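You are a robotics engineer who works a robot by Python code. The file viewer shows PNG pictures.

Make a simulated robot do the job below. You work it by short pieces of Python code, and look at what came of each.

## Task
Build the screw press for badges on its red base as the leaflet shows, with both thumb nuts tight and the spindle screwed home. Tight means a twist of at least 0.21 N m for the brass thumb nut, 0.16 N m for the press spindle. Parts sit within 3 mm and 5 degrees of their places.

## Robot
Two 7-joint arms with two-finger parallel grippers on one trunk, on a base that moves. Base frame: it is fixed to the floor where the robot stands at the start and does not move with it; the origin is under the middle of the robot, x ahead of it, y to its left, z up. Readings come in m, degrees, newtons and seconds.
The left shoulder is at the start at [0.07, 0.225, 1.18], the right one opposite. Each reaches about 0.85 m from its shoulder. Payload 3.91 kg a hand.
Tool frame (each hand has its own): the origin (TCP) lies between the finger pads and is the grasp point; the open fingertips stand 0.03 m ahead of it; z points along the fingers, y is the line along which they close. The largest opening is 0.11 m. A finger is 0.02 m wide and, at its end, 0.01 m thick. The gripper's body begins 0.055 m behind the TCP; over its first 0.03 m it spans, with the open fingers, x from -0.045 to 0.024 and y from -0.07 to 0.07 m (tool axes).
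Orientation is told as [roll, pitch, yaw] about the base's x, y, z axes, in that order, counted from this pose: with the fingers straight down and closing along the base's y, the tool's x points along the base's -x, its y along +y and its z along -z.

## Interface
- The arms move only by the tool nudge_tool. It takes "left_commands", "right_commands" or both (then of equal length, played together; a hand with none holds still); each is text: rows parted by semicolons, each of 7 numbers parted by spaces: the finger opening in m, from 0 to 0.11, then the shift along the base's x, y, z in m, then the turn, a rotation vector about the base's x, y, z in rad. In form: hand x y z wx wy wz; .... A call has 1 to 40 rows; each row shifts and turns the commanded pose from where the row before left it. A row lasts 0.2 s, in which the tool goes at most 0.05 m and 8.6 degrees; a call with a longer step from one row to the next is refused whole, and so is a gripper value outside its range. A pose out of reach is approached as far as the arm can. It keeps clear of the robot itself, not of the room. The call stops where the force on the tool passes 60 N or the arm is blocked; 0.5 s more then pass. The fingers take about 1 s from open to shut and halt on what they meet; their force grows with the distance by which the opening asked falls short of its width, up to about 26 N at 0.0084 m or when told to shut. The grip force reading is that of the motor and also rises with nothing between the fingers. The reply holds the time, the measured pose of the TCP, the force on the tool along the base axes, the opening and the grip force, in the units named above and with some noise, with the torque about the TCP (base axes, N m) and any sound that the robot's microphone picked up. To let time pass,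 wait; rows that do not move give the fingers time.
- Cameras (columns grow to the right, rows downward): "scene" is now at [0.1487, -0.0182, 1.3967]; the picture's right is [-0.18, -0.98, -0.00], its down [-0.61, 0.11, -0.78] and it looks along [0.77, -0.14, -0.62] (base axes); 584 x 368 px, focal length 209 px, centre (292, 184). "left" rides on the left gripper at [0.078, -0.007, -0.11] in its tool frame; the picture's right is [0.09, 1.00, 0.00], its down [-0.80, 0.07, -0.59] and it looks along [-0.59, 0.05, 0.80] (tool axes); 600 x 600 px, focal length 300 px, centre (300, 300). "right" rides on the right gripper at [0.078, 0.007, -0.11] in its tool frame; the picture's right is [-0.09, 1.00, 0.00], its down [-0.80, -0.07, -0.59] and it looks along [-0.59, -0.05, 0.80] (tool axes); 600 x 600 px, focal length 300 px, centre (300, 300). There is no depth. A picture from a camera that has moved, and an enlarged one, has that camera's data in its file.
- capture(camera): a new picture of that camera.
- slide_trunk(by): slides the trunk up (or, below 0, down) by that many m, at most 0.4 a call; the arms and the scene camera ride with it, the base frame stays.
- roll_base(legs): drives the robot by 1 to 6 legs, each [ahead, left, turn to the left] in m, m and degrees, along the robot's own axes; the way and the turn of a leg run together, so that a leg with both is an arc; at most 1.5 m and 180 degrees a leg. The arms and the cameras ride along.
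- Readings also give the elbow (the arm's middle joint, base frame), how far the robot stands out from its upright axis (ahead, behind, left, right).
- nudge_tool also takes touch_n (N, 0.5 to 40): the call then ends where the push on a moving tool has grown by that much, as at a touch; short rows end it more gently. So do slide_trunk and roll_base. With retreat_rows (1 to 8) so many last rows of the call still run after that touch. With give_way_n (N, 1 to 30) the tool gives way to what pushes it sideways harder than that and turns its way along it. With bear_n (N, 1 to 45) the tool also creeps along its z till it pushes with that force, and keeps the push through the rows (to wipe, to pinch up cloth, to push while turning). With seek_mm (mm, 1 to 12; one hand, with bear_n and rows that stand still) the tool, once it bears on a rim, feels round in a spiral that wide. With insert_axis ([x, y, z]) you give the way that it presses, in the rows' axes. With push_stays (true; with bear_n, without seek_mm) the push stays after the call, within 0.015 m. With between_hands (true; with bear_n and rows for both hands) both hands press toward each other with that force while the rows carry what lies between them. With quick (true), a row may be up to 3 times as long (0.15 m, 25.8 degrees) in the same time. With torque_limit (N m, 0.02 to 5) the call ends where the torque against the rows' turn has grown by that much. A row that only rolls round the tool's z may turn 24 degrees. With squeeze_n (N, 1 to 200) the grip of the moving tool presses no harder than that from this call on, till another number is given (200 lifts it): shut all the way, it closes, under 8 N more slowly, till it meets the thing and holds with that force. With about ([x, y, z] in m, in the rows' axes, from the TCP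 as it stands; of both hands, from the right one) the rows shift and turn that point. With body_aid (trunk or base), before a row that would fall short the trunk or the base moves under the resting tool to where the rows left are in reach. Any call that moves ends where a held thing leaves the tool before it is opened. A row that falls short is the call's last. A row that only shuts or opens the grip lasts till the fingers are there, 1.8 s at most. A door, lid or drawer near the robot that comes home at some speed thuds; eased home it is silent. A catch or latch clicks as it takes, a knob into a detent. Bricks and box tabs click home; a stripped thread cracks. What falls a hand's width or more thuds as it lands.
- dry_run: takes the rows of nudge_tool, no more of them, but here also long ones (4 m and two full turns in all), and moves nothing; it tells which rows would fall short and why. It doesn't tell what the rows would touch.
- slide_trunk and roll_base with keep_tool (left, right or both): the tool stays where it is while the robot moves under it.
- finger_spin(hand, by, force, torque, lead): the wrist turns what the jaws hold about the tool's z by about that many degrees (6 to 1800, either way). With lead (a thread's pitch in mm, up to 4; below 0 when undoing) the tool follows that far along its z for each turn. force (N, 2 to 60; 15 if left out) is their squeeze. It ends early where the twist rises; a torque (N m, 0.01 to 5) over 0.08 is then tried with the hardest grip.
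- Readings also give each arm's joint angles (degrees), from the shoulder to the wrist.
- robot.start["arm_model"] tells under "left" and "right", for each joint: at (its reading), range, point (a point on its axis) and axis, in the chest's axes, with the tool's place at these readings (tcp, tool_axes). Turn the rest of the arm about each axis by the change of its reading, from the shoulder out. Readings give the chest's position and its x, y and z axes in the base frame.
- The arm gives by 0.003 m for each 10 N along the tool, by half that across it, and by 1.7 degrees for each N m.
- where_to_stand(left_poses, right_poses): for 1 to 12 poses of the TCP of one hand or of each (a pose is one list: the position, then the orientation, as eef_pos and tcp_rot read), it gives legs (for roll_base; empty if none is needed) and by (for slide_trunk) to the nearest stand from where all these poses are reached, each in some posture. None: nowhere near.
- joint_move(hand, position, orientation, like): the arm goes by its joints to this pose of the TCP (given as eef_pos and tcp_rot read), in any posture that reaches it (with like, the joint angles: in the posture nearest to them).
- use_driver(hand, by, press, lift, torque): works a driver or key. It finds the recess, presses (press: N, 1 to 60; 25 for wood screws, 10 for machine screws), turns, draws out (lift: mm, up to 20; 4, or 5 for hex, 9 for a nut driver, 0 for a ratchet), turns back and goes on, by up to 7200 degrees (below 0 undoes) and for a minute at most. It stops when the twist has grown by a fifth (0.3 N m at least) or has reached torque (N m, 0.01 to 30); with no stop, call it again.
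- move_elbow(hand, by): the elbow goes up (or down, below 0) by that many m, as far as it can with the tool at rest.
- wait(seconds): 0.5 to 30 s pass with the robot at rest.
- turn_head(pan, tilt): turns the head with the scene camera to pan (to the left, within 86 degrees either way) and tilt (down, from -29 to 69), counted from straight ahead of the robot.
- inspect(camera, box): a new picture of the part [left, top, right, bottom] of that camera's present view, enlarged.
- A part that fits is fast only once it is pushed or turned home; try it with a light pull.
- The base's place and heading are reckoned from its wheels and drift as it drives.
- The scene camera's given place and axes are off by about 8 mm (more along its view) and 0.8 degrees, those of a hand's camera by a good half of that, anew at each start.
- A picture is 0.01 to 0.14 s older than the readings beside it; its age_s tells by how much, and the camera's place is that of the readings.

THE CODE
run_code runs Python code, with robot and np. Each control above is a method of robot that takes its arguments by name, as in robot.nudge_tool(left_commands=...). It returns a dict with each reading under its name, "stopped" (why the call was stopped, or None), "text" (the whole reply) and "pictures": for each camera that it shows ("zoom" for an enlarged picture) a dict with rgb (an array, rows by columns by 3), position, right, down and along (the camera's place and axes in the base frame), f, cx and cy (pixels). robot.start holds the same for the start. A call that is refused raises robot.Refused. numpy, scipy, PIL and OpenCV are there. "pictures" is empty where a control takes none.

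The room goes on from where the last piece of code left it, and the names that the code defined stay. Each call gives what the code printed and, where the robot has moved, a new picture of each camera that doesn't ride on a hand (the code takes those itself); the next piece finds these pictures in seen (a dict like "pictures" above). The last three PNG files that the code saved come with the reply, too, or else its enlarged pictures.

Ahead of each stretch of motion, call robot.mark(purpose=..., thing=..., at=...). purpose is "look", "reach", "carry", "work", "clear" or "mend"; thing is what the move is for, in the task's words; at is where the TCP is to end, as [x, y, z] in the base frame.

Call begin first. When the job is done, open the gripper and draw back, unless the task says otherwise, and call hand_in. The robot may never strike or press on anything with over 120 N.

Request:
begin()

```text
The code runs in /workdir/runs/start0.
time_s: 0.0
left_eef_pos: [0.4974, 0.1207, 1.1518]
left_tcp_rot: [0.1, 0.1, 0.1]
left_ft_force: [0.1, -0.2, -0.4]
left_ft_torque: [0.01, -0.01, 0.0]
left_width: 0.1102
left_finger_force: 0.0
left_joint angles: [141.5, 19.1, -121.9, 86.9, -83.7, 48.0, 146.4]
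left_elbow: [0.259, 0.3033, 1.4009]
right_eef_pos: [0.5106, -0.373, 1.1065]
right_tcp_rot: [0.0, 0.0, 0.0]
right_ft_force: [0.8, -0.4, -1.3]
right_ft_torque: [0.0, -0.03, 0.01]
right_width: 0.11
right_finger_force: 0.0
right_joint angles: [-29.7, 142.9, 26.1, 85.6, -76.7, 44.9, 117.4]
right_elbow: [0.2081, -0.4002, 1.3836]
trunk travel left (down, up): [-0.675, 0.265]
robot x, y, heading: [-0.0029, -0.0003, 0.1]
stands out: [0.561, 0.265, 0.384, 0.477]
chest position: [0.0051, -0.0018, 1.1795]
chest axes: [[1.0, 0.0, -0.0042], [0.0, 1.0, 0.001], [0.0042, -0.001, 1.0]]
head pan, tilt: [-10.3, 38.2]
at 0 s; pictures: scene
```

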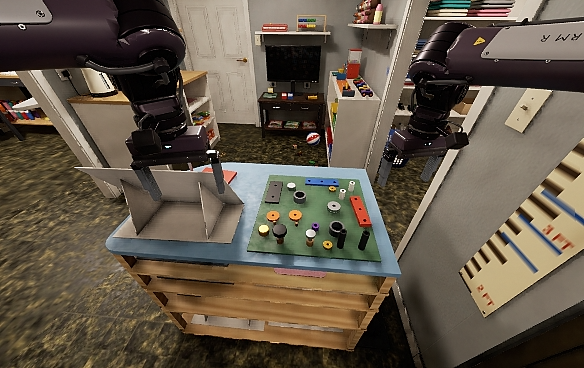

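```python
from PIL import Image
import json
print({k:(v if k not in('pictures','text') else None) for k,v in robot.start.items()})
def save(p,name):
    Image.fromarray(p['rgb']).save(name)
z=robot.inspect(camera='scene',box=[230,160,400,280])['pictures']['zoom']
save(z,'a.png'); print({k:v for k,v in z.items() if k!='rgb'}, z['rgb'].shape)
l=robot.capture(camera='left')['pictures']['left']; save(l,'b.png')
r=robot.capture(camera='right')['pictures']['right']; save(r,'c.png')
print({k:v for k,v in l.items() if k!='rgb'})
print({k:v for k,v in r.items() if k!='rgb'})
```

```text
{'stopped': None, 'text': None, 'time_s': 0.0, 'left_eef_pos': [0.4974, 0.1207, 1.1518], 'left_tcp_rot': [0.1, 0.1, 0.1], 'left_ft_force': [0.1, -0.2, -0.4], 'left_ft_torque': [0.01, -0.01, 0.0], 'left_width': 0.1102, 'left_finger_force': 0.0, 'left_joint angles': [141.5, 19.1, -121.9, 86.9, -83.7, 48.0, 146.4], 'left_elbow': [0.259, 0.3033, 1.4009], 'right_eef_pos': [0.5106, -0.373, 1.1065], 'right_tcp_rot': [0.0, 0.0, 0.0], 'right_ft_force': [0.8, -0.4, -1.3], 'right_ft_torque': [0.0, -0.03, 0.01], 'right_width': 0.11, 'right_finger_force': 0.0, 'right_joint angles': [-29.7, 142.9, 26.1, 85.6, -76.7, 44.9, 117.4], 'right_elbow': [0.2081, -0.4002, 1.3836], 'trunk travel left (down, up)': [-0.675, 0.265], 'robot x, y, heading': [-0.0029, -0.0003, 0.1], 'stands out': [0.561, 0.265, 0.384, 0.477], 'chest position': [0.0051, -0.0018, 1.1795], 'chest axes': [[1.0, 0.0, -0.0042], [0.0, 1.0, 0.001], [0.0042, -0.001, 1.0]], 'head pan, tilt': [-10.3, 38.2], 'pictures': None, 'arm_model': {'left': {'at': [141.51, 19.11, -121.92, 86.89, -83.74, 47.97, 146.41], 'range': [[-66.0, 170.0], [-23.0, 147.0], [-147.0, 147.0], [2.0, 144.0], [-84.0, 84.0], [-115.0, 115.0], [-172.0, 172.0]], 'point': [[0.0651, 0.1562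, 0.0003], [0.0651, 0.2262, 0.0002], [0.1177, 0.2557, 0.067], [0.2523, 0.3086, 0.2206], [0.4395, 0.0928, 0.2162], [0.4863, 0.1236, 0.1663], [0.4867, 0.1235, 0.1113]], 'axis': [[0.0, -1.0, 0.001], [-0.7853, 0.0006, 0.6191], [-0.5849, -0.3282, -0.7417], [0.5594, 0.4989, -0.6619], [-0.5522, -0.3712, -0.7465], [-0.5535, 0.8329, -0.0047], [-0.0072, 0.0008, 1.0]], 'slides': [False, False, False, False, False, False, False], 'tcp': [0.4877, 0.1234, -0.0237], 'tool_axes': [[-1.0, -0.0002, -0.0072], [-0.0002, 1.0, -0.0008], [0.0072, -0.0008, -1.0]]}, 'right': {'at': [-29.66, 142.88, 26.13, 85.63, -76.69, 44.91, 117.44], 'range': [[-66.0, 170.0], [-23.0, 147.0], [-147.0, 147.0], [2.0, 144.0], [-84.0, 84.0], [-115.0, 115.0], [-172.0, 172.0]], 'point': [[0.0651, -0.1538, 0.0006], [0.0651, -0.2238, 0.0007], [0.1003, -0.2781, 0.0633], [0.2008, -0.3977, 0.205], [0.4751, -0.3236, 0.1747], [0.4999, -0.3706, 0.1218], [0.5003, -0.3707, 0.0668]], 'axis': [[0.0, -1.0, 0.001], [-0.871, 0.0005, 0.4912], [0.3917, -0.6028, 0.6951], [-0.1175, 0.7165, 0.6876], [0.321, -0.6278, 0.7091], [0.8875, 0.4608, 0.0063], [0.0076, -0.001, -1.0]], 'slides': [False, False, False, False, False, False, False], 'tcp': [0.5013, -0.3708, -0.0682], 'tool_axes': [[-1.0, 0.0001, -0.0076], [0.0001, 1.0, -0.001], [0.0076, -0.001, -1.0]]}}}
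{'position': array([ 0.1487, -0.0182,  1.3967]), 'right': array([-1.781e-01, -9.840e-01, -2.000e-04]), 'down': array([-0.6114,  0.1109, -0.7836]), 'along': array([ 0.771 , -0.1394, -0.6213]), 'f': 640.1, 'cx': 221.5, 'cy': 73.6, 'age_s': 0.037} (368, 584, 3)
{'position': array([0.4189, 0.1142, 1.2615]), 'right': array([-8.620e-02,  9.963e-01,  9.000e-04]), 'down': array([0.8018, 0.0688, 0.5936]), 'along': array([ 0.5914,  0.0519, -0.8048]), 'f': 299.8, 'cx': 300.0, 'cy': 300.0, 'age_s': 0.022}
{'position': array([ 0.4324, -0.3667,  1.2162]), 'right': array([0.0878, 0.9961, 0.001 ]), 'down': array([ 0.8014, -0.0713,  0.5938]), 'along': array([ 0.5916, -0.0514, -0.8046]), 'f': 299.8, 'cx': 300.0, 'cy': 300.0, 'age_s': 0.025}
at 0 s; pictures: a.png, b.png, c.png
```

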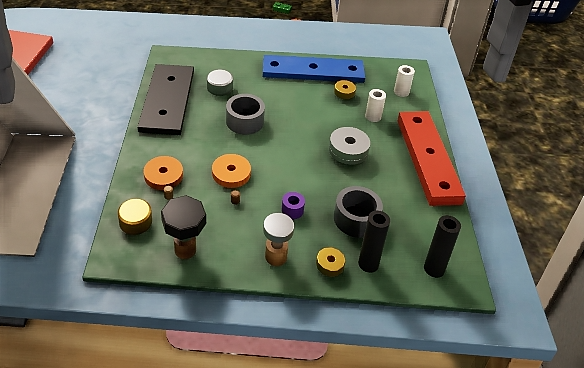

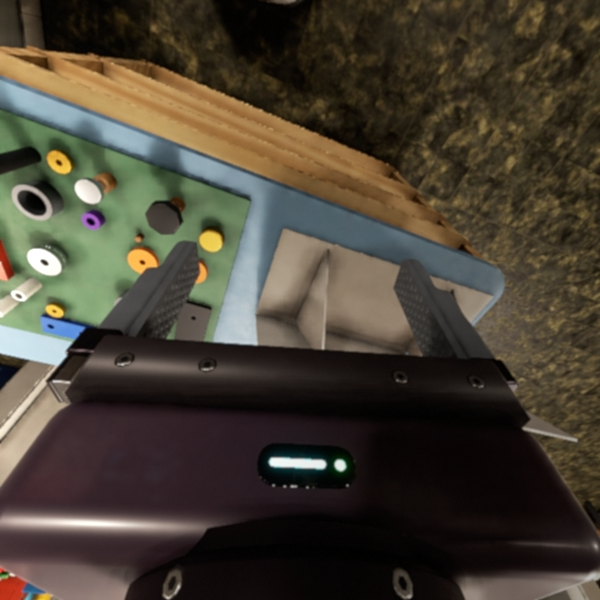

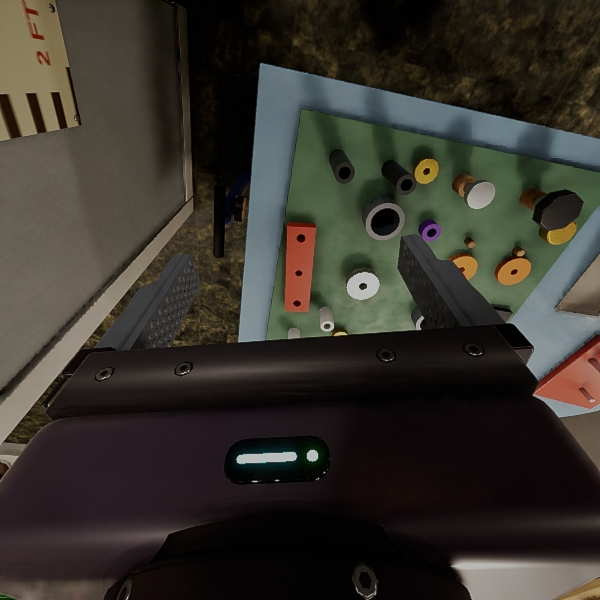

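```python
z=robot.inspect(camera='scene',box=[60,130,270,270])['pictures']['zoom']; save(z,'a.png')
z=robot.inspect(camera='scene',box=[130,0,430,200])['pictures']['zoom']; save(z,'b.png')
s=robot.capture(camera='scene')['pictures']['scene']
Image.fromarray(s['rgb']).resize((1168,736),Image.LANCZOS).save('c.png')
```

```text
at 0 s; pictures: a.png, b.png, c.png
```

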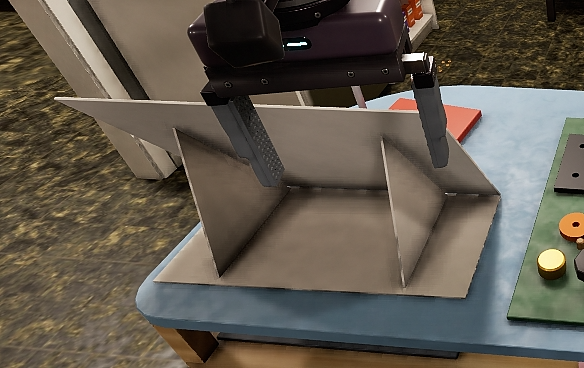

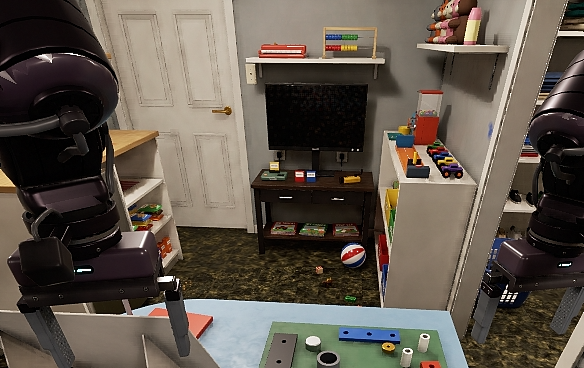

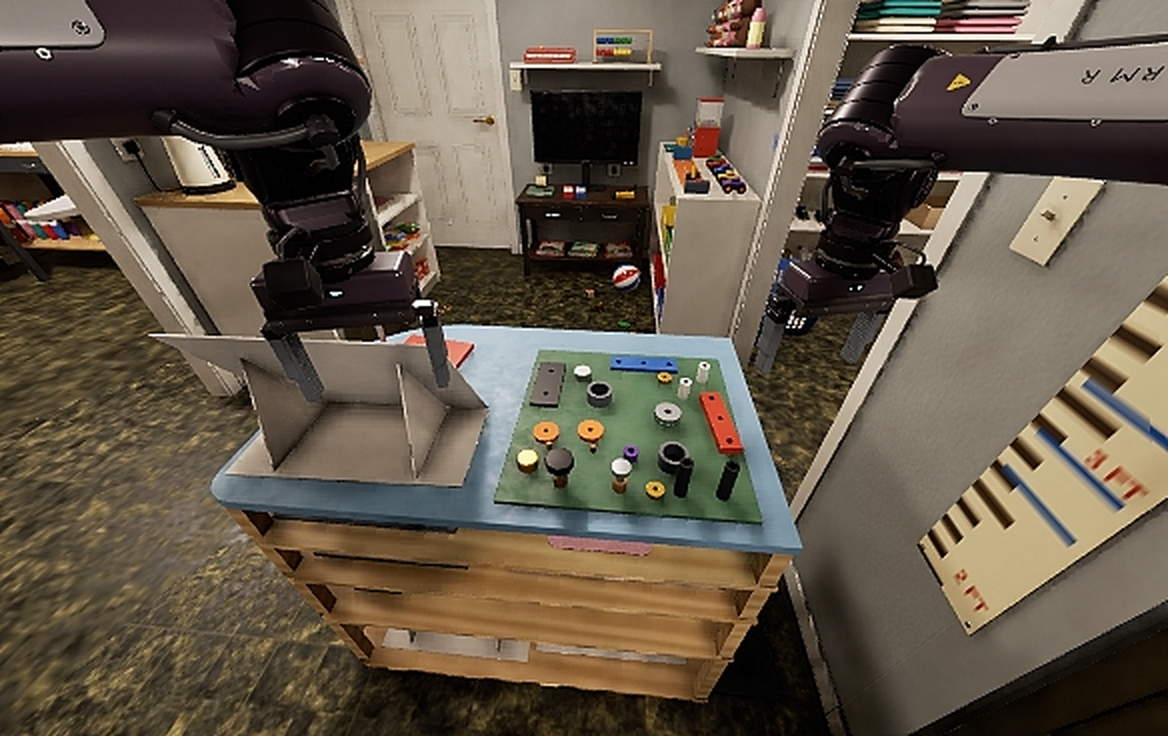

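```python
def ray(p,u,v):
    d=np.array(p['along'])+np.array(p['right'])*(u-p['cx'])/p['f']+np.array(p['down'])*(v-p['cy'])/p['f']
    return np.array(p['position']),d/np.linalg.norm(d)
def onz(p,u,v,z):
    o,d=ray(p,u,v); return o+d*(z-o[2])/d[2]
def tri(*obs):
    A=np.zeros((3,3));b=np.zeros(3);R=[ray(*o) for o in obs]
    for o,d in R:
        M=np.eye(3)-np.outer(d,d);A+=M;b+=M@o
    x=np.linalg.solve(A,b)
    return x,[float(np.linalg.norm(np.cross(x-o,d))) for o,d in R]
def proj(p,X):
    d=np.array(X)-p['position'];zz=d@p['along']
    return np.array([p['cx']+p['f']*(d@p['right'])/zz,p['cy']+p['f']*(d@p['down'])/zz])
np.set_printoptions(precision=4,suppress=True)
z0=robot.inspect(camera='scene',box=[230,160,400,280])['pictures']['zoom']
l0,r0,s0=l,r,s
print(tri((z0,293,201),(r,431,232),(l,91,221)))
print(tri((z0,349,138),(r,363,286),(l,44,262)))
print(tri((z0,330,257),(r,427,171),(l,58,161)))
print('mat corner',tri((z0,494,309),(r,301,109)),tri((z0,84,279),(l,250,199)))
print('table corner',tri((z0,553,358),(r,260,64)))
```

```text
(array([ 0.6252, -0.1929,  0.8103]), [0.0032241434977685534, 0.0012720795401420088, 0.00240093383483276])
(array([ 0.7031, -0.2885,  0.8205]), [0.00336572815225208, 0.00211741060061723, 0.0026595652307718643])
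(array([ 0.5408, -0.2115,  0.8098]), [0.0028501336072033917, 0.0013950314175858402, 0.0020883954975941237])
mat corner (array([ 0.4632, -0.3667,  0.7859]), [0.0016019574157727485, 0.001601957415772799]) (array([0.5718, 0.0533, 0.7978]), [0.003090375941377003, 0.0030903759413768938])
table corner (array([ 0.4149, -0.4119,  0.7613]), [0.000924533568131976, 0.0009245335681320183])
at 0 s; pictures: 008_zoom.png
```

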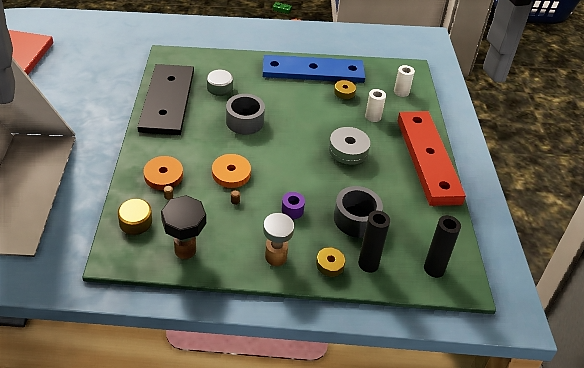

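```python
H=0.79
for n,(u,v) in dict(tnl=(106,243),tnr=(401,273),tfr=(366,169),tfl=(222,162),base1=(237,172),base2=(229,184),base3=(204,169),standL=(110,237),standR=(231,243),standR2=(244,204)).items():
    print(n,onz(s0,u,v,H))
for n,(u,v) in dict(doorframe=(118,198),shelf_fr=(219,143),shelfR_near=(330,167),wallR=(414,353),wallR2=(393,285),legl=(183,333),legr=(353,350),ball=(313,145),tvl=(262,137),tvr=(322,137),doorL=(214,121),doorR=(258,126),closet=(370,180)).items():
    print(n,onz(s0,u,v,0))
robot.mark(purpose='look',thing='way round the table to the leaflet',at=[0.4974,0.1207,1.1518])
res=robot.turn_head(pan=55,tilt=35)
s1=robot.capture(camera='scene')['pictures']['scene']
Image.fromarray(s1['rgb']).resize((1168,736),Image.LANCZOS).save('c.png')
```

```text
tnl [0.6937 0.5354 0.79  ]
tnr [ 0.4136 -0.403   0.79  ]
tfr [ 0.9559 -0.5511  0.79  ]
tfl [1.157  0.1834 0.79  ]
base1 [1.047  0.1014 0.79  ]
base2 [0.9542 0.1357 0.79  ]
base3 [1.1046 0.2691 0.79  ]
standL [0.7191 0.5343 0.79  ]
standR [0.6168 0.1111 0.79  ]
standR2 [0.8051 0.0668 0.79  ]
doorframe [1.9699 1.409  0.    ]
shelf_fr [2.9984 0.5288 0.    ]
shelfR_near [ 2.1238 -0.8389  0.    ]
wallR [ 0.3397 -0.713   0.    ]
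wallR2 [ 0.6916 -0.8026  0.    ]
legl [0.6544 0.5185 0.    ]
legr [ 0.4098 -0.3984  0.    ]
ball [ 2.6996 -0.7804  0.    ]
tvl [ 3.0824 -0.0902  0.    ]
tvr [ 2.9213 -0.9784  0.    ]
doorL [3.8598 0.6894 0.    ]
doorR [ 3.5061 -0.0525 -0.    ]
closet [ 1.7983 -1.1913  0.    ]
at 2 s; pictures: scene, c.png
```

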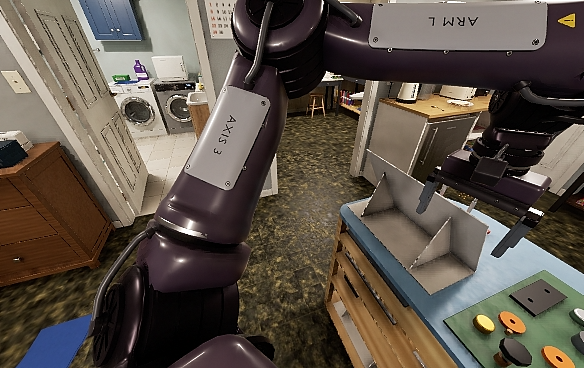

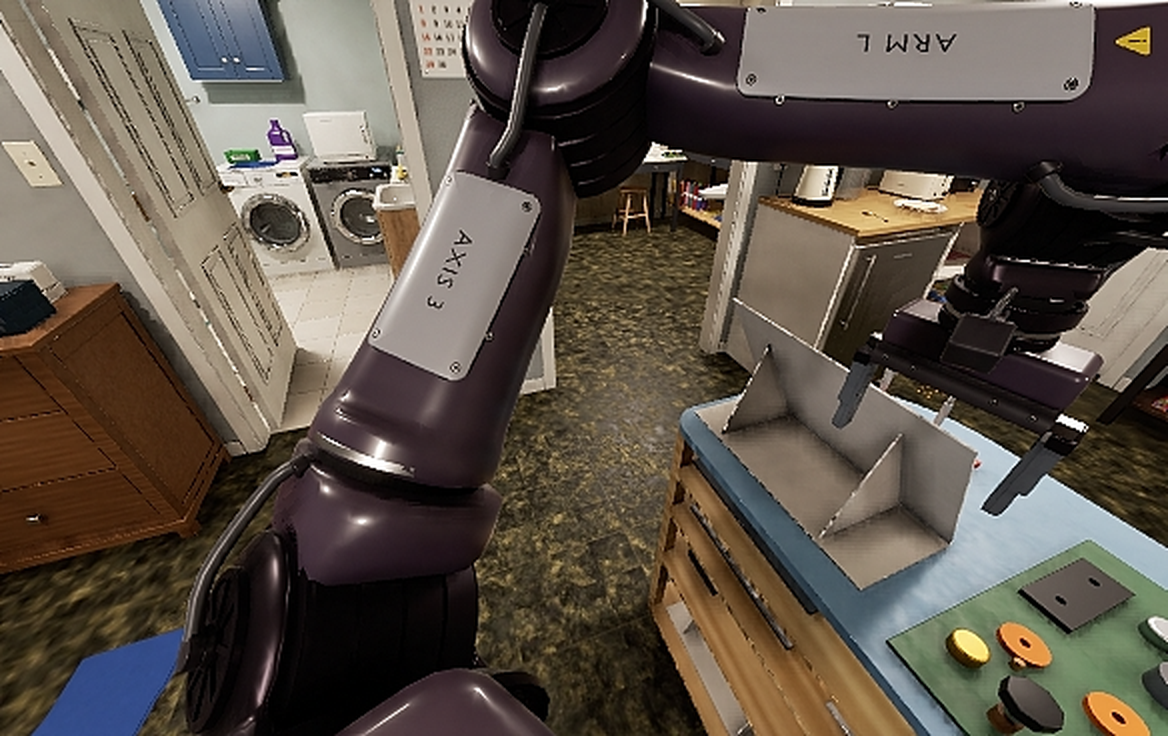

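```python
for n,(u,v) in dict(frameL=(555,388),frameL2=(520,395),frameR=(705,352),frameR2=(722,352),laundryL=(250,452),dresser_c=(195,530),dresser2=(0,570),dresserback=(230,455),blue1=(183,630),blue2=(82,658),tableleg=(655,610),tv=(1100,420),door=(1100,385)).items():
    print(n,onz(s1,u/2,v/2,0))
print('tcorner',onz(s1,685/2,412/2,H))
# counter corner: triangulate between s0 and s1 impossible; use height guess
for h in (0.85,0.9,0.95):
    print(h,onz(s1,858/2,237/2,h),onz(s1,762/2,202/2,h),onz(s0,137/2,203/2,h),onz(s0,414/2,146/2,h))
z=robot.inspect(camera='scene',box=[330,50,584,260])['pictures']['zoom']; save(z,'a.png')
z1=z
```

```text
frameL [1.0088 1.65   0.    ]
frameL2 [0.8237 1.706  0.    ]
frameR [1.9538 1.4245 0.    ]
frameR2 [2.0391 1.3642 0.    ]
laundryL [-0.3771  2.0474  0.    ]
dresser_c [-0.5617  1.6905  0.    ]
dresser2 [-1.1107  1.8856  0.    ]
dresserback [-0.4521  2.0777  0.    ]
blue1 [-0.5736  1.2753  0.    ]
blue2 [-0.8129  1.3503  0.    ]
tableleg [0.6627 0.4807 0.    ]
tv [ 3.0674 -0.1165  0.    ]
door [ 3.4613 -0.0482  0.    ]
tcorner [0.6928 0.5246 0.79  ]
0.85 [2.0154 0.8395 0.85  ] [2.188  1.4241 0.85  ] [2.262  1.5105 0.85  ] [3.2739 0.523  0.85  ]
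0.9 [1.8429 0.7705 0.9   ] [2.     1.3022 0.9   ] [2.0687 1.3707 0.9   ] [2.988  0.4735 0.9   ]
0.95 [1.6705 0.7015 0.95  ] [1.8119 1.1803 0.95  ] [1.8754 1.2309 0.95  ] [2.7022 0.424  0.95  ]
at 2 s; pictures: a.png
```

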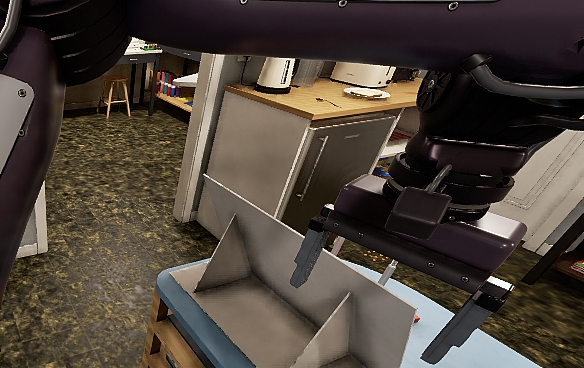

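```python
print(tri((s0,75,167),(l0,577,439)), tri((s0,75,167),(s1,734/2,297/2),(l0,577,439)))
a=np.radians(-16.6); U=np.array([np.cos(a),np.sin(a)]);V=np.array([-np.sin(a),np.cos(a)])
def uv(p): return np.array([p[:2]@U,p[:2]@V])
for (u,v) in [(345,258),(380,270),(410,283),(450,305),(500,338),(584,368),(157,275),(165,268),(210,258)]:
    print((u,v),uv(onz(z1,u,v,H)))
print('counter bottom',uv(onz(z1,196,222,0)),uv(onz(z1,220,240,0)))
for h in (0.85,0.88,0.9,0.92):
    print(h,uv(onz(z1,311,115,h)),uv(onz(z1,225,87,h)),uv(onz(z1,415,100,h)))
```

```text
(array([0.8045, 0.5523, 1.0321]), [0.0011915168804873593, 0.0011915168804872089]) (array([0.7785, 0.5254, 1.0462]), [0.003893895864749506, 0.0023759956206813398, 0.0017281166589797625])
(345, 258) [1.0078 0.5997]
(380, 270) [1.0485 0.5346]
(410, 283) [1.0708 0.4761]
(450, 305) [1.0815 0.3953]
(500, 338) [1.0755 0.2993]
(584, 368) [1.1402 0.2029]
(157, 275) [0.5018 0.6982]
(165, 268) [0.5346 0.7157]
(210, 258) [0.6689 0.7138]
counter bottom [1.5737 1.8702] [1.598  1.6358]
0.85 [1.7473 1.4415] [1.7075 2.0438] [2.4926 1.4641]
0.88 [1.657 1.369] [1.6193 1.9386] [2.3617 1.3904]
0.9 [1.5967 1.3207] [1.5605 1.8684] [2.2745 1.3412]
0.92 [1.5365 1.2723] [1.5017 1.7982] [2.1873 1.292 ]
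at 2 s; pictures: none, as the robot has not moved
```

```python
z=robot.inspect(camera='left',box=[180,0,400,110])['pictures']['zoom']; 
import cv2
Image.fromarray(np.clip((z['rgb']/255.)**0.5*255,0,255).astype('uint8')).save('a.png')
for h in (0.05,0.15,0.25,0.35): print(h,onz(l0,280,4,h))
def wp(u,v): return U*u+V*v
print(robot.where_to_stand(left_poses=[[*wp(0.60,-0.08),0.82,0,0,163.4]],right_poses=[[*wp(0.93,0.42),0.85,0,0,163.4]]))
```

```text
0.05 [0.2495 0.0423 0.05  ]
0.15 [0.2635 0.0483 0.15  ]
0.25 [0.2775 0.0542 0.25  ]
0.35 [0.2915 0.0601 0.35  ]
{'stopped': None, 'text': 'legs: None\nby: None', 'legs': None, 'by': None, 'pictures': {}}
at 2 s; pictures: scene, a.png
```

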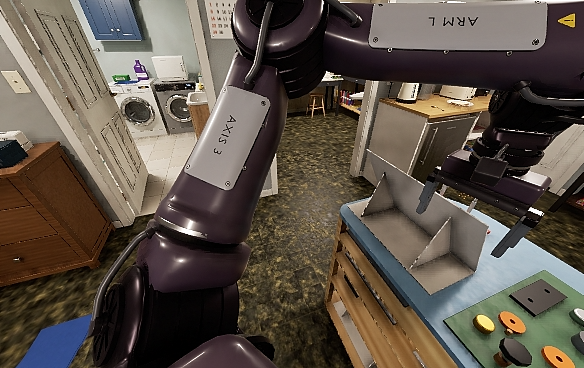

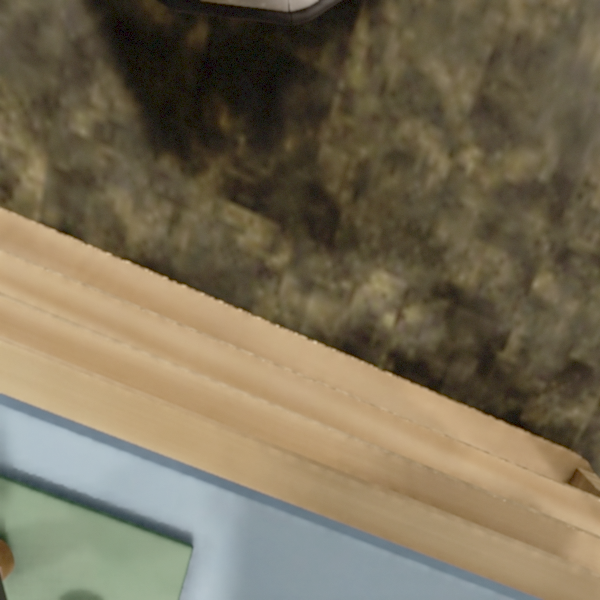

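```python
def leg(p,q):
    # constant twist from pose p to q (x,y,deg)
    th=np.radians(q[2]-p[2]); c,s_=np.cos(np.radians(p[2])),np.sin(np.radians(p[2]))
    d=np.array([[c,s_],[-s_,c]])@(np.array(q[:2])-np.array(p[:2]))
    if abs(th)<1e-6: return [float(d[0]),float(d[1]),0.0]
    Vm=np.array([[np.sin(th),-(1-np.cos(th))],[1-np.cos(th),np.sin(th)]])/th
    t=np.linalg.solve(Vm,d); return [float(t[0]),float(t[1]),float(np.degrees(th))]
def trace(p,legs):
    x=np.array(p,float);out=[]
    for L in legs:
        for i in range(100):
            h=np.radians(x[2]+L[2]/200);x[:2]+=np.array([[np.cos(h),-np.sin(h)],[np.sin(h),np.cos(h)]])@np.array(L[:2])/100;x[2]+=L[2]/100;out.append(x.copy())
    return np.array(out)
def tdist(P):
    du=np.maximum(np.maximum(0.51-P[:,0],P[:,0]-1.075),0);dv=np.maximum(np.maximum(-0.27-P[:,1],P[:,1]-0.715),0);return np.hypot(du,dv)
W=[(0,0,16.7),(0.08,0.80,-20),(0.80,1.17,-95)]
legs=[leg(W[i],W[i+1]) for i in range(len(W)-1)]
T=trace(W[0],legs);print(legs,tdist(T).min(),T[::20])
robot.mark(purpose='reach',thing='working side of the table with the leaflet and the red base',at=[0.49,-0.33,1.17])
res=robot.nudge_tool(right_commands='0.11 -0.01 0.02 0.03 0 0 0; 0.11 -0.01 0.02 0.03 0 0 0')
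res=robot.roll_base(legs=legs); print(res['text'])
s2=robot.capture(camera='scene')['pictures']['scene']
Image.fromarray(s2['rgb']).resize((1168,736),Image.LANCZOS).save('c.png')
```

```text
[[0.057916703030762455, 0.8158475799475506, -36.7], [0.08042077100529967, 0.8666017355750627, -75.0]] 0.4023181317421388 [[ -0.0018   0.008   16.333 ]
 [ -0.0262   0.1696   8.993 ]
 [ -0.0298   0.333    1.653 ]
 [ -0.0125   0.4956  -5.687 ]
 [  0.0254   0.6546 -13.027 ]
 [  0.0838   0.8078 -20.75  ]
 [  0.1797   0.9525 -35.75  ]
 [  0.3098   1.0674 -50.75  ]
 [  0.4652   1.1447 -65.75  ]
 [  0.6353   1.1791 -80.75  ]]
time_s: 12.3
left_eef_pos: [1.0725, 0.3995, 1.152]
left_tcp_rot: [0.2, 0.2, -109.6]
left_ft_force: [-0.1, 0.0, -0.5]
left_ft_torque: [0.02, -0.02, 0.0]
left_width: 0.1102
left_finger_force: 0.1
left_joint angles: [141.5, 19.0, -122.0, 86.8, -83.8, 48.0, 146.3]
left_elbow: [1.3301, 0.5625, 1.4002]
right_eef_pos: [0.6489, 0.5609, 1.1625]
right_tcp_rot: [0.1, 0.1, -109.6]
right_ft_force: [-0.1, 0.6, 0.0]
right_ft_torque: [0.0, -0.01, -0.01]
right_width: 0.11
right_finger_force: 0.1
right_joint angles: [-23.2, 146.9, 29.1, 88.0, -83.2, 50.6, 118.2]
right_elbow: [0.7048, 0.8567, 1.4086]
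trunk travel left (down, up): [-0.675, 0.265]
robot x, y, heading: [1.127, 0.9071, -109.4]
stands out: [0.549, 0.265, 0.382, 0.462]
chest position: [1.1237, 0.9026, 1.179]
chest axes: [[-0.3359, -0.9419, -0.004], [0.9419, -0.3359, 0.0017], [-0.0029, -0.0032, 1.0]]
head pan, tilt: [55.1, 35.1]
cut short: leg 2
at 12 s; pictures: scene, c.png
```

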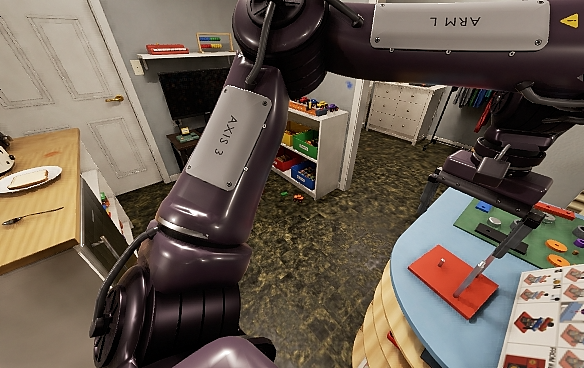

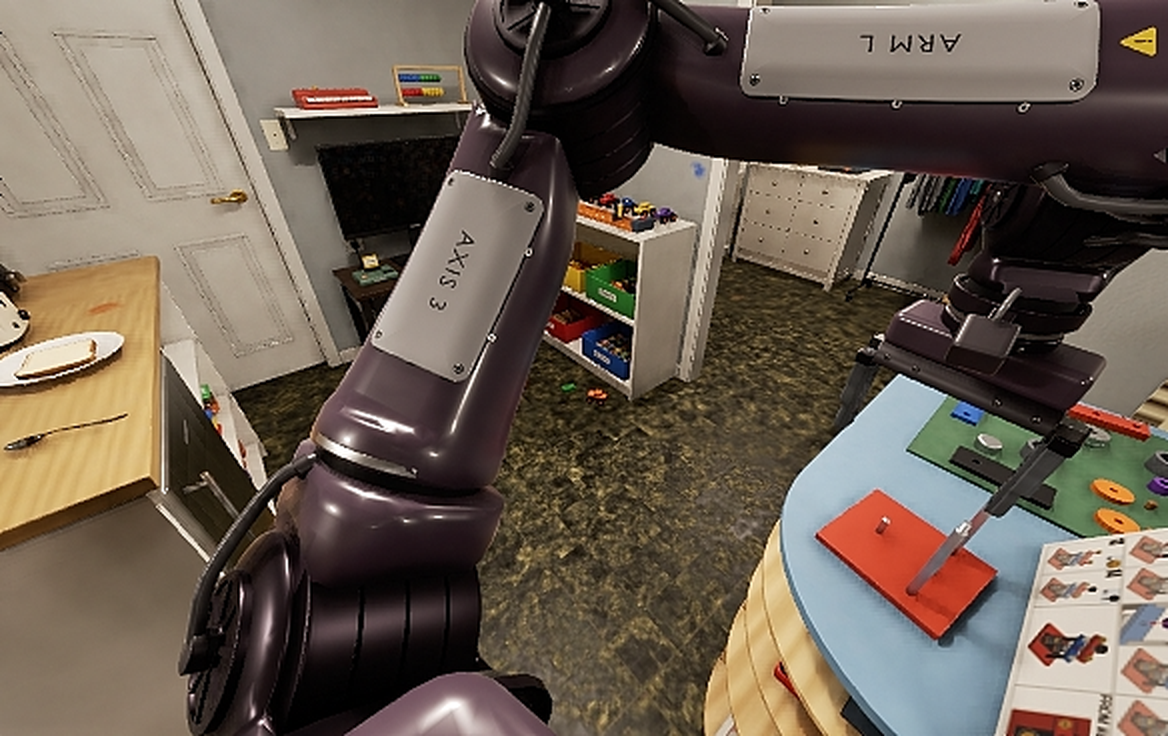

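```python
print({k:v for k,v in res.items() if k not in('text','pictures')})
print(uv(np.array(res['robot x, y, heading'])))
for h in (0.88,0.9,0.92): print(h,uv(onz(s2,157/2,480/2,h)),uv(onz(s2,157/2,257/2,h)),uv(onz(s2,0,532/2,h)))
for (u,v) in [(900,375),(800,480),(780,530),(790,580),(830,660),(880,730)]:
    print((u,v),uv(onz(s2,u/2,v/2,H)))
for (u,v) in [(877,490),(817,537),(937,634),(997,572)]:
    print('base',(u,v),uv(onz(s2,u/2,v/2,H+0.01)))
print('leg',uv(onz(s2,705/2,720/2,0.0)))
for n,(u,v) in dict(toy=(568,387),toy2=(597,396),shelf=(633,400),frame=(690,380)).items(): print(n,uv(onz(s2,u/2,v/2,0)))
z=robot.inspect(camera='scene',box=[390,190,584,368])['pictures']['zoom']; save(z,'a.png')
l=robot.capture(camera='left')['pictures']['left']; save(l,'b.png')
r=robot.capture(camera='right')['pictures']['right']; save(r,'c.png')
l2,r2,z2=l,r,z
```

```text
{'stopped': None, 'time_s': 12.3, 'left_eef_pos': [1.0725, 0.3995, 1.152], 'left_tcp_rot': [0.2, 0.2, -109.6], 'left_ft_force': [-0.1, 0.0, -0.5], 'left_ft_torque': [0.02, -0.02, 0.0], 'left_width': 0.1102, 'left_finger_force': 0.1, 'left_joint angles': [141.5, 19.0, -122.0, 86.8, -83.8, 48.0, 146.3], 'left_elbow': [1.3301, 0.5625, 1.4002], 'right_eef_pos': [0.6489, 0.5609, 1.1625], 'right_tcp_rot': [0.1, 0.1, -109.6], 'right_ft_force': [-0.1, 0.6, 0.0], 'right_ft_torque': [0.0, -0.01, -0.01], 'right_width': 0.11, 'right_finger_force': 0.1, 'right_joint angles': [-23.2, 146.9, 29.1, 88.0, -83.2, 50.6, 118.2], 'right_elbow': [0.7048, 0.8567, 1.4086], 'trunk travel left (down, up)': [-0.675, 0.265], 'robot x, y, heading': [1.127, 0.9071, -109.4], 'stands out': [0.549, 0.265, 0.382, 0.462], 'chest position': [1.1237, 0.9026, 1.179], 'chest axes': [[-0.3359, -0.9419, -0.004], [0.9419, -0.3359, 0.0017], [-0.0029, -0.0032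, 1.0]], 'head pan, tilt': [55.1, 35.1], 'cut short': 'leg 2'}
[0.8209 1.1913]
0.88 [1.6543 1.3415] [2.9548 1.3879] [1.671  1.5116]
0.9 [1.6251 1.3314] [2.8757 1.376 ] [1.6412 1.4949]
0.92 [1.5959 1.3212] [2.7967 1.3641] [1.6113 1.4783]
(900, 375) [ 1.0708 -0.053 ]
(800, 480) [1.0507 0.4514]
(780, 530) [1.0164 0.5748]
(790, 580) [0.9617 0.639 ]
(830, 660) [0.8746 0.695 ]
(880, 730) [0.8054 0.7193]
base (877, 490) [0.9526 0.376 ]
base (817, 537) [0.9713 0.5483]
base (937, 634) [0.8032 0.5614]
base (997, 572) [0.7792 0.3955]
leg [0.9886 0.6012]
toy [2.3795 0.0348]
toy2 [ 2.2204 -0.0404]
shelf [ 2.0773 -0.1679]
frame [ 2.0079 -0.5398]
at 12 s; pictures: a.png, b.png, c.png
```

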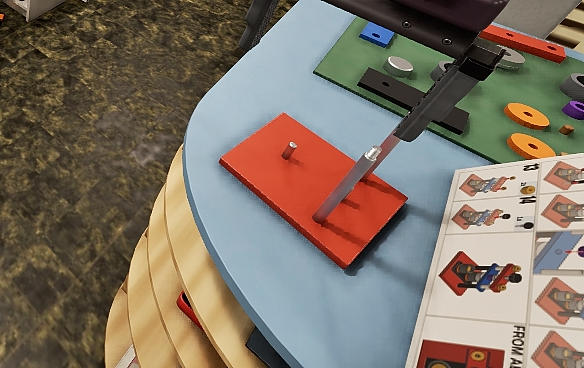

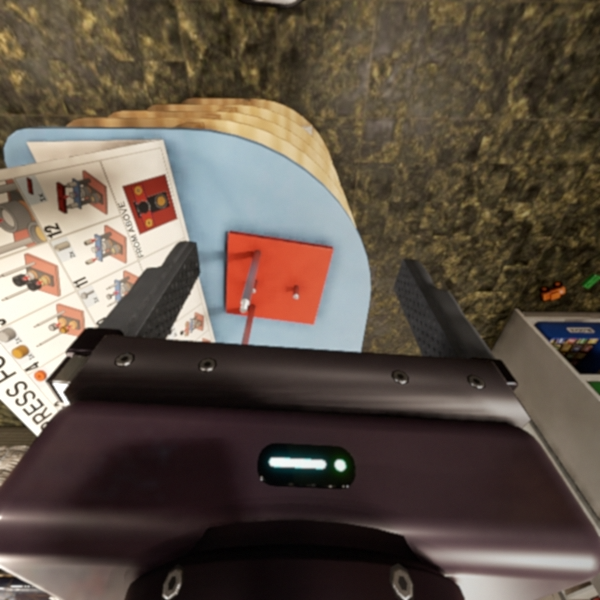

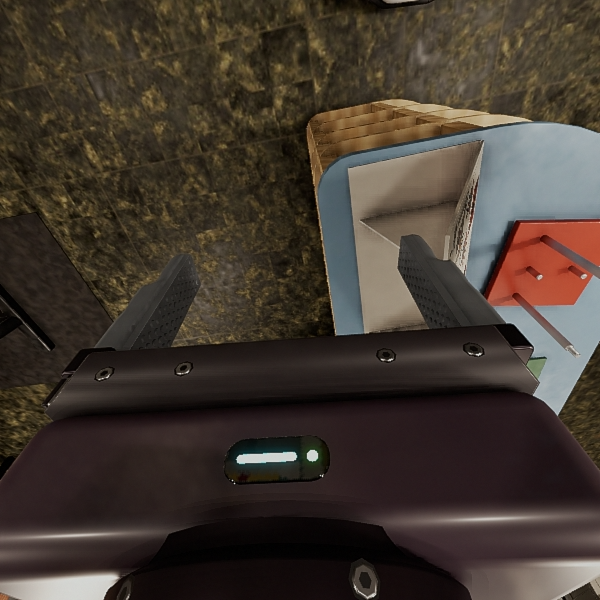

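```python
def pose_uv(res):
    x=res['robot x, y, heading']; p=uv(np.array(x)); return (p[0],p[1],x[2]+16.6)
W=[pose_uv(res),(1.33,0.86,-145),(1.41,0.24,-180)]
legs=[leg(W[i],W[i+1]) for i in range(len(W)-1)]
T=trace(W[0],legs);print(legs,tdist(T).min(),np.hypot(T[:,0]-1.6,T[:,1]-1.32).min())
robot.mark(purpose='reach',thing='working side of the table with the leaflet and the red base',at=[*wp(0.91,0.12),1.15])
res=robot.roll_base(legs=legs); print(res['text']); print(pose_uv(res))
res=robot.turn_head(pan=-5,tilt=45)
s3=robot.capture(camera='scene')['pictures']['scene']
Image.fromarray(s3['rgb']).resize((1168,736),Image.LANCZOS).save('c.png')
```

```text
[[0.045521067200453326, 0.6272800507585483, -52.19999999999999], [0.1118715432648571, 0.6250338839960098, -35.0]] 0.2919349557222938 0.4957402318403035
time_s: 19.2
left_eef_pos: [0.8936, -0.1202, 1.1519]
left_tcp_rot: [0.2, 0.2, 161.3]
left_ft_force: [0.4, -0.8, -0.2]
left_ft_torque: [0.01, 0.0, 0.02]
left_width: 0.1102
left_finger_force: 0.1
left_joint angles: [141.5, 19.0, -121.9, 86.8, -83.8, 48.0, 146.3]
left_elbow: [1.0606, -0.3738, 1.4016]
right_eef_pos: [1.0488, 0.3086, 1.1632]
right_tcp_rot: [0.3, 0.1, 161.3]
right_ft_force: [0.6, -0.2, -0.1]
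right_ft_torque: [-0.01, -0.03, 0.02]
right_width: 0.11
right_finger_force: 0.0
right_joint angles: [-23.2, 146.9, 29.1, 88.0, -83.2, 50.6, 118.2]
right_elbow: [1.3469, 0.2591, 1.4069]
trunk travel left (down, up): [-0.675, 0.265]
robot x, y, heading: [1.4038, -0.167, 161.4]
stands out: [0.549, 0.265, 0.382, 0.462]
chest position: [1.3983, -0.1612, 1.1812]
chest axes: [[-0.9471, 0.321, -0.0039], [-0.3211, -0.9471, 0.0018], [-0.0031, 0.0029, 1.0]]
head pan, tilt: [55.1, 35.1]
cut short: leg 1
(np.float64(1.3930031873907847), np.float64(0.2410094602274246), 178.0)
at 21 s; pictures: scene, c.png
```

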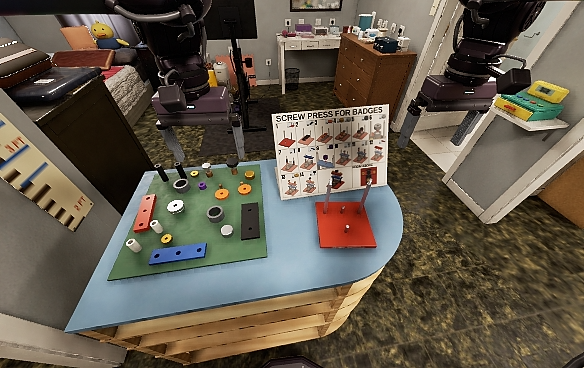

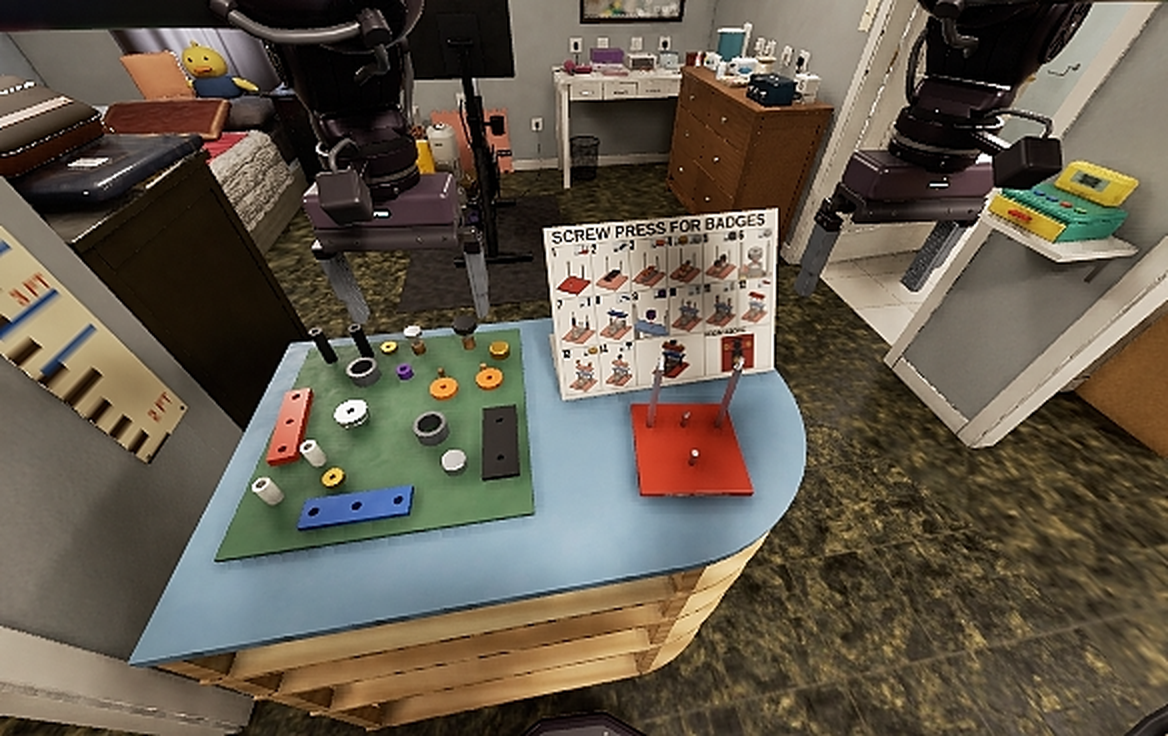

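```python
def zoom(cam,box,name,k=2):
    z=robot.inspect(camera=cam,box=list(box))['pictures']['zoom']
    im=Image.fromarray(z['rgb']); im.resize((int(im.width*k),int(im.height*k)),Image.LANCZOS).save(name); return z
zoom('scene',[265,100,395,204],'a.png')
zoom('scene',[270,116,337,160],'b.png')
zoom('scene',[325,112,392,156],'c.png')
```

```text
at 21 s; pictures: a.png, b.png, c.png
```

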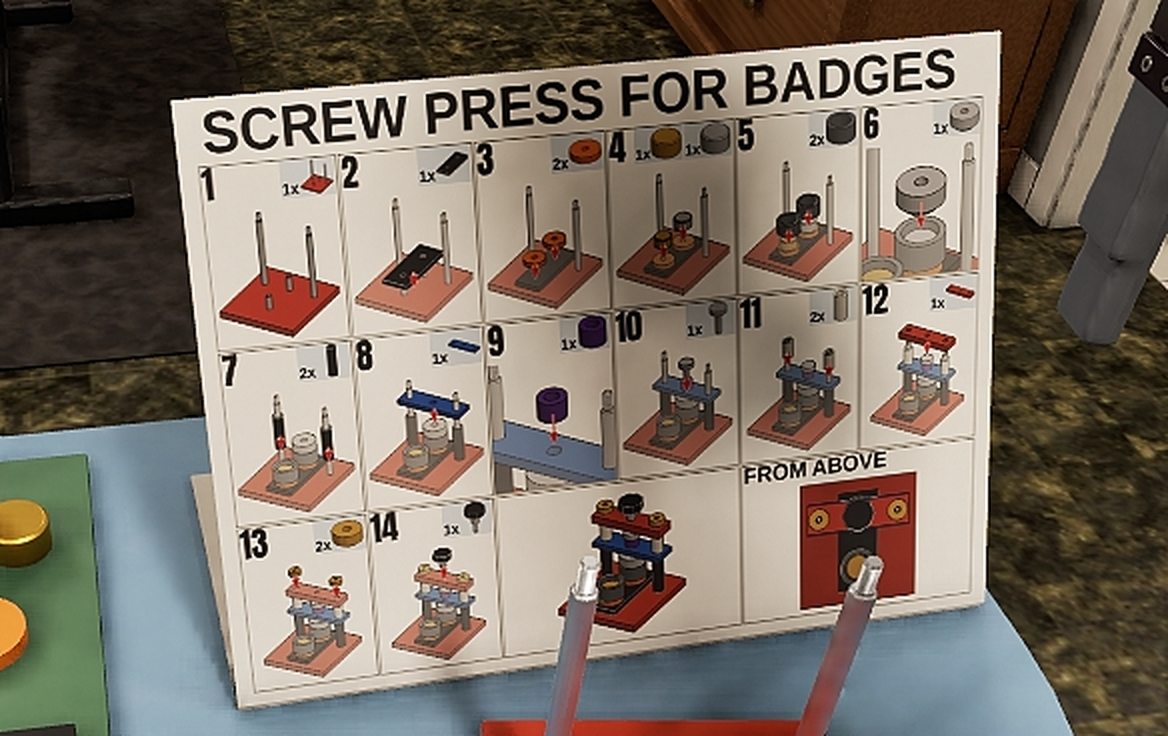

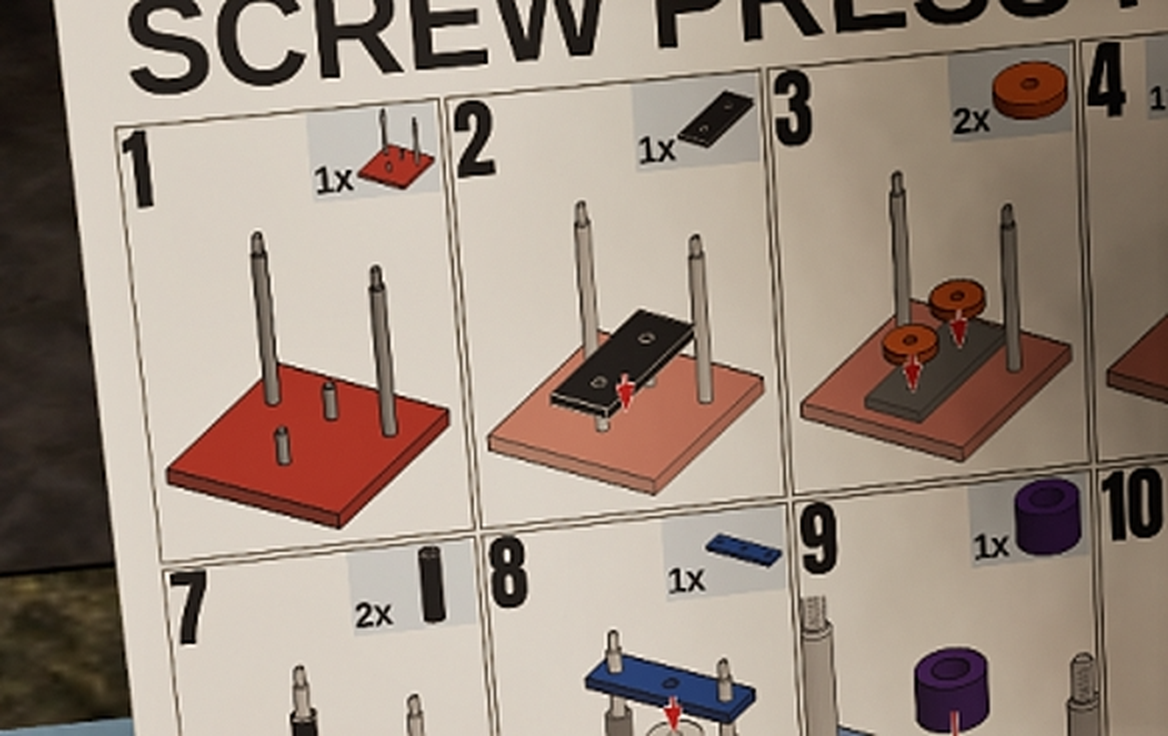

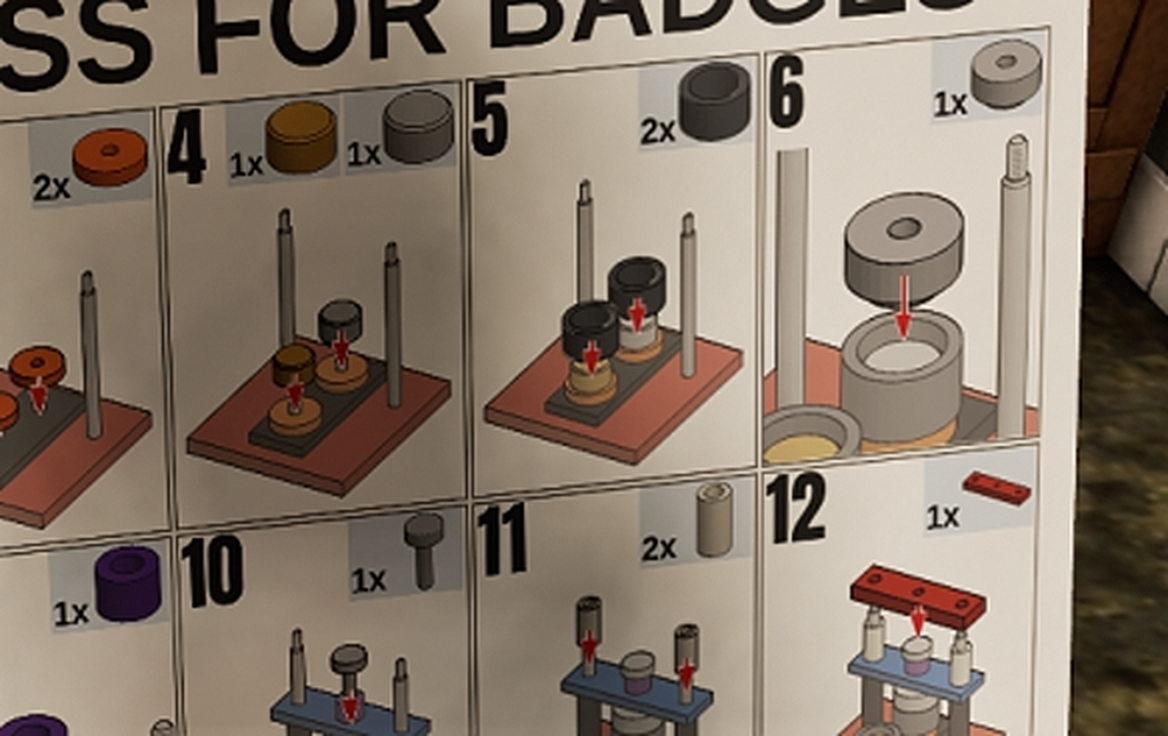

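```python
zoom('scene',[274,146,337,186],'a.png')
zoom('scene',[326,138,392,180],'b.png')
zoom('scene',[276,164,336,202],'c.png')
```

```text
at 21 s; pictures: a.png, b.png, c.png
```

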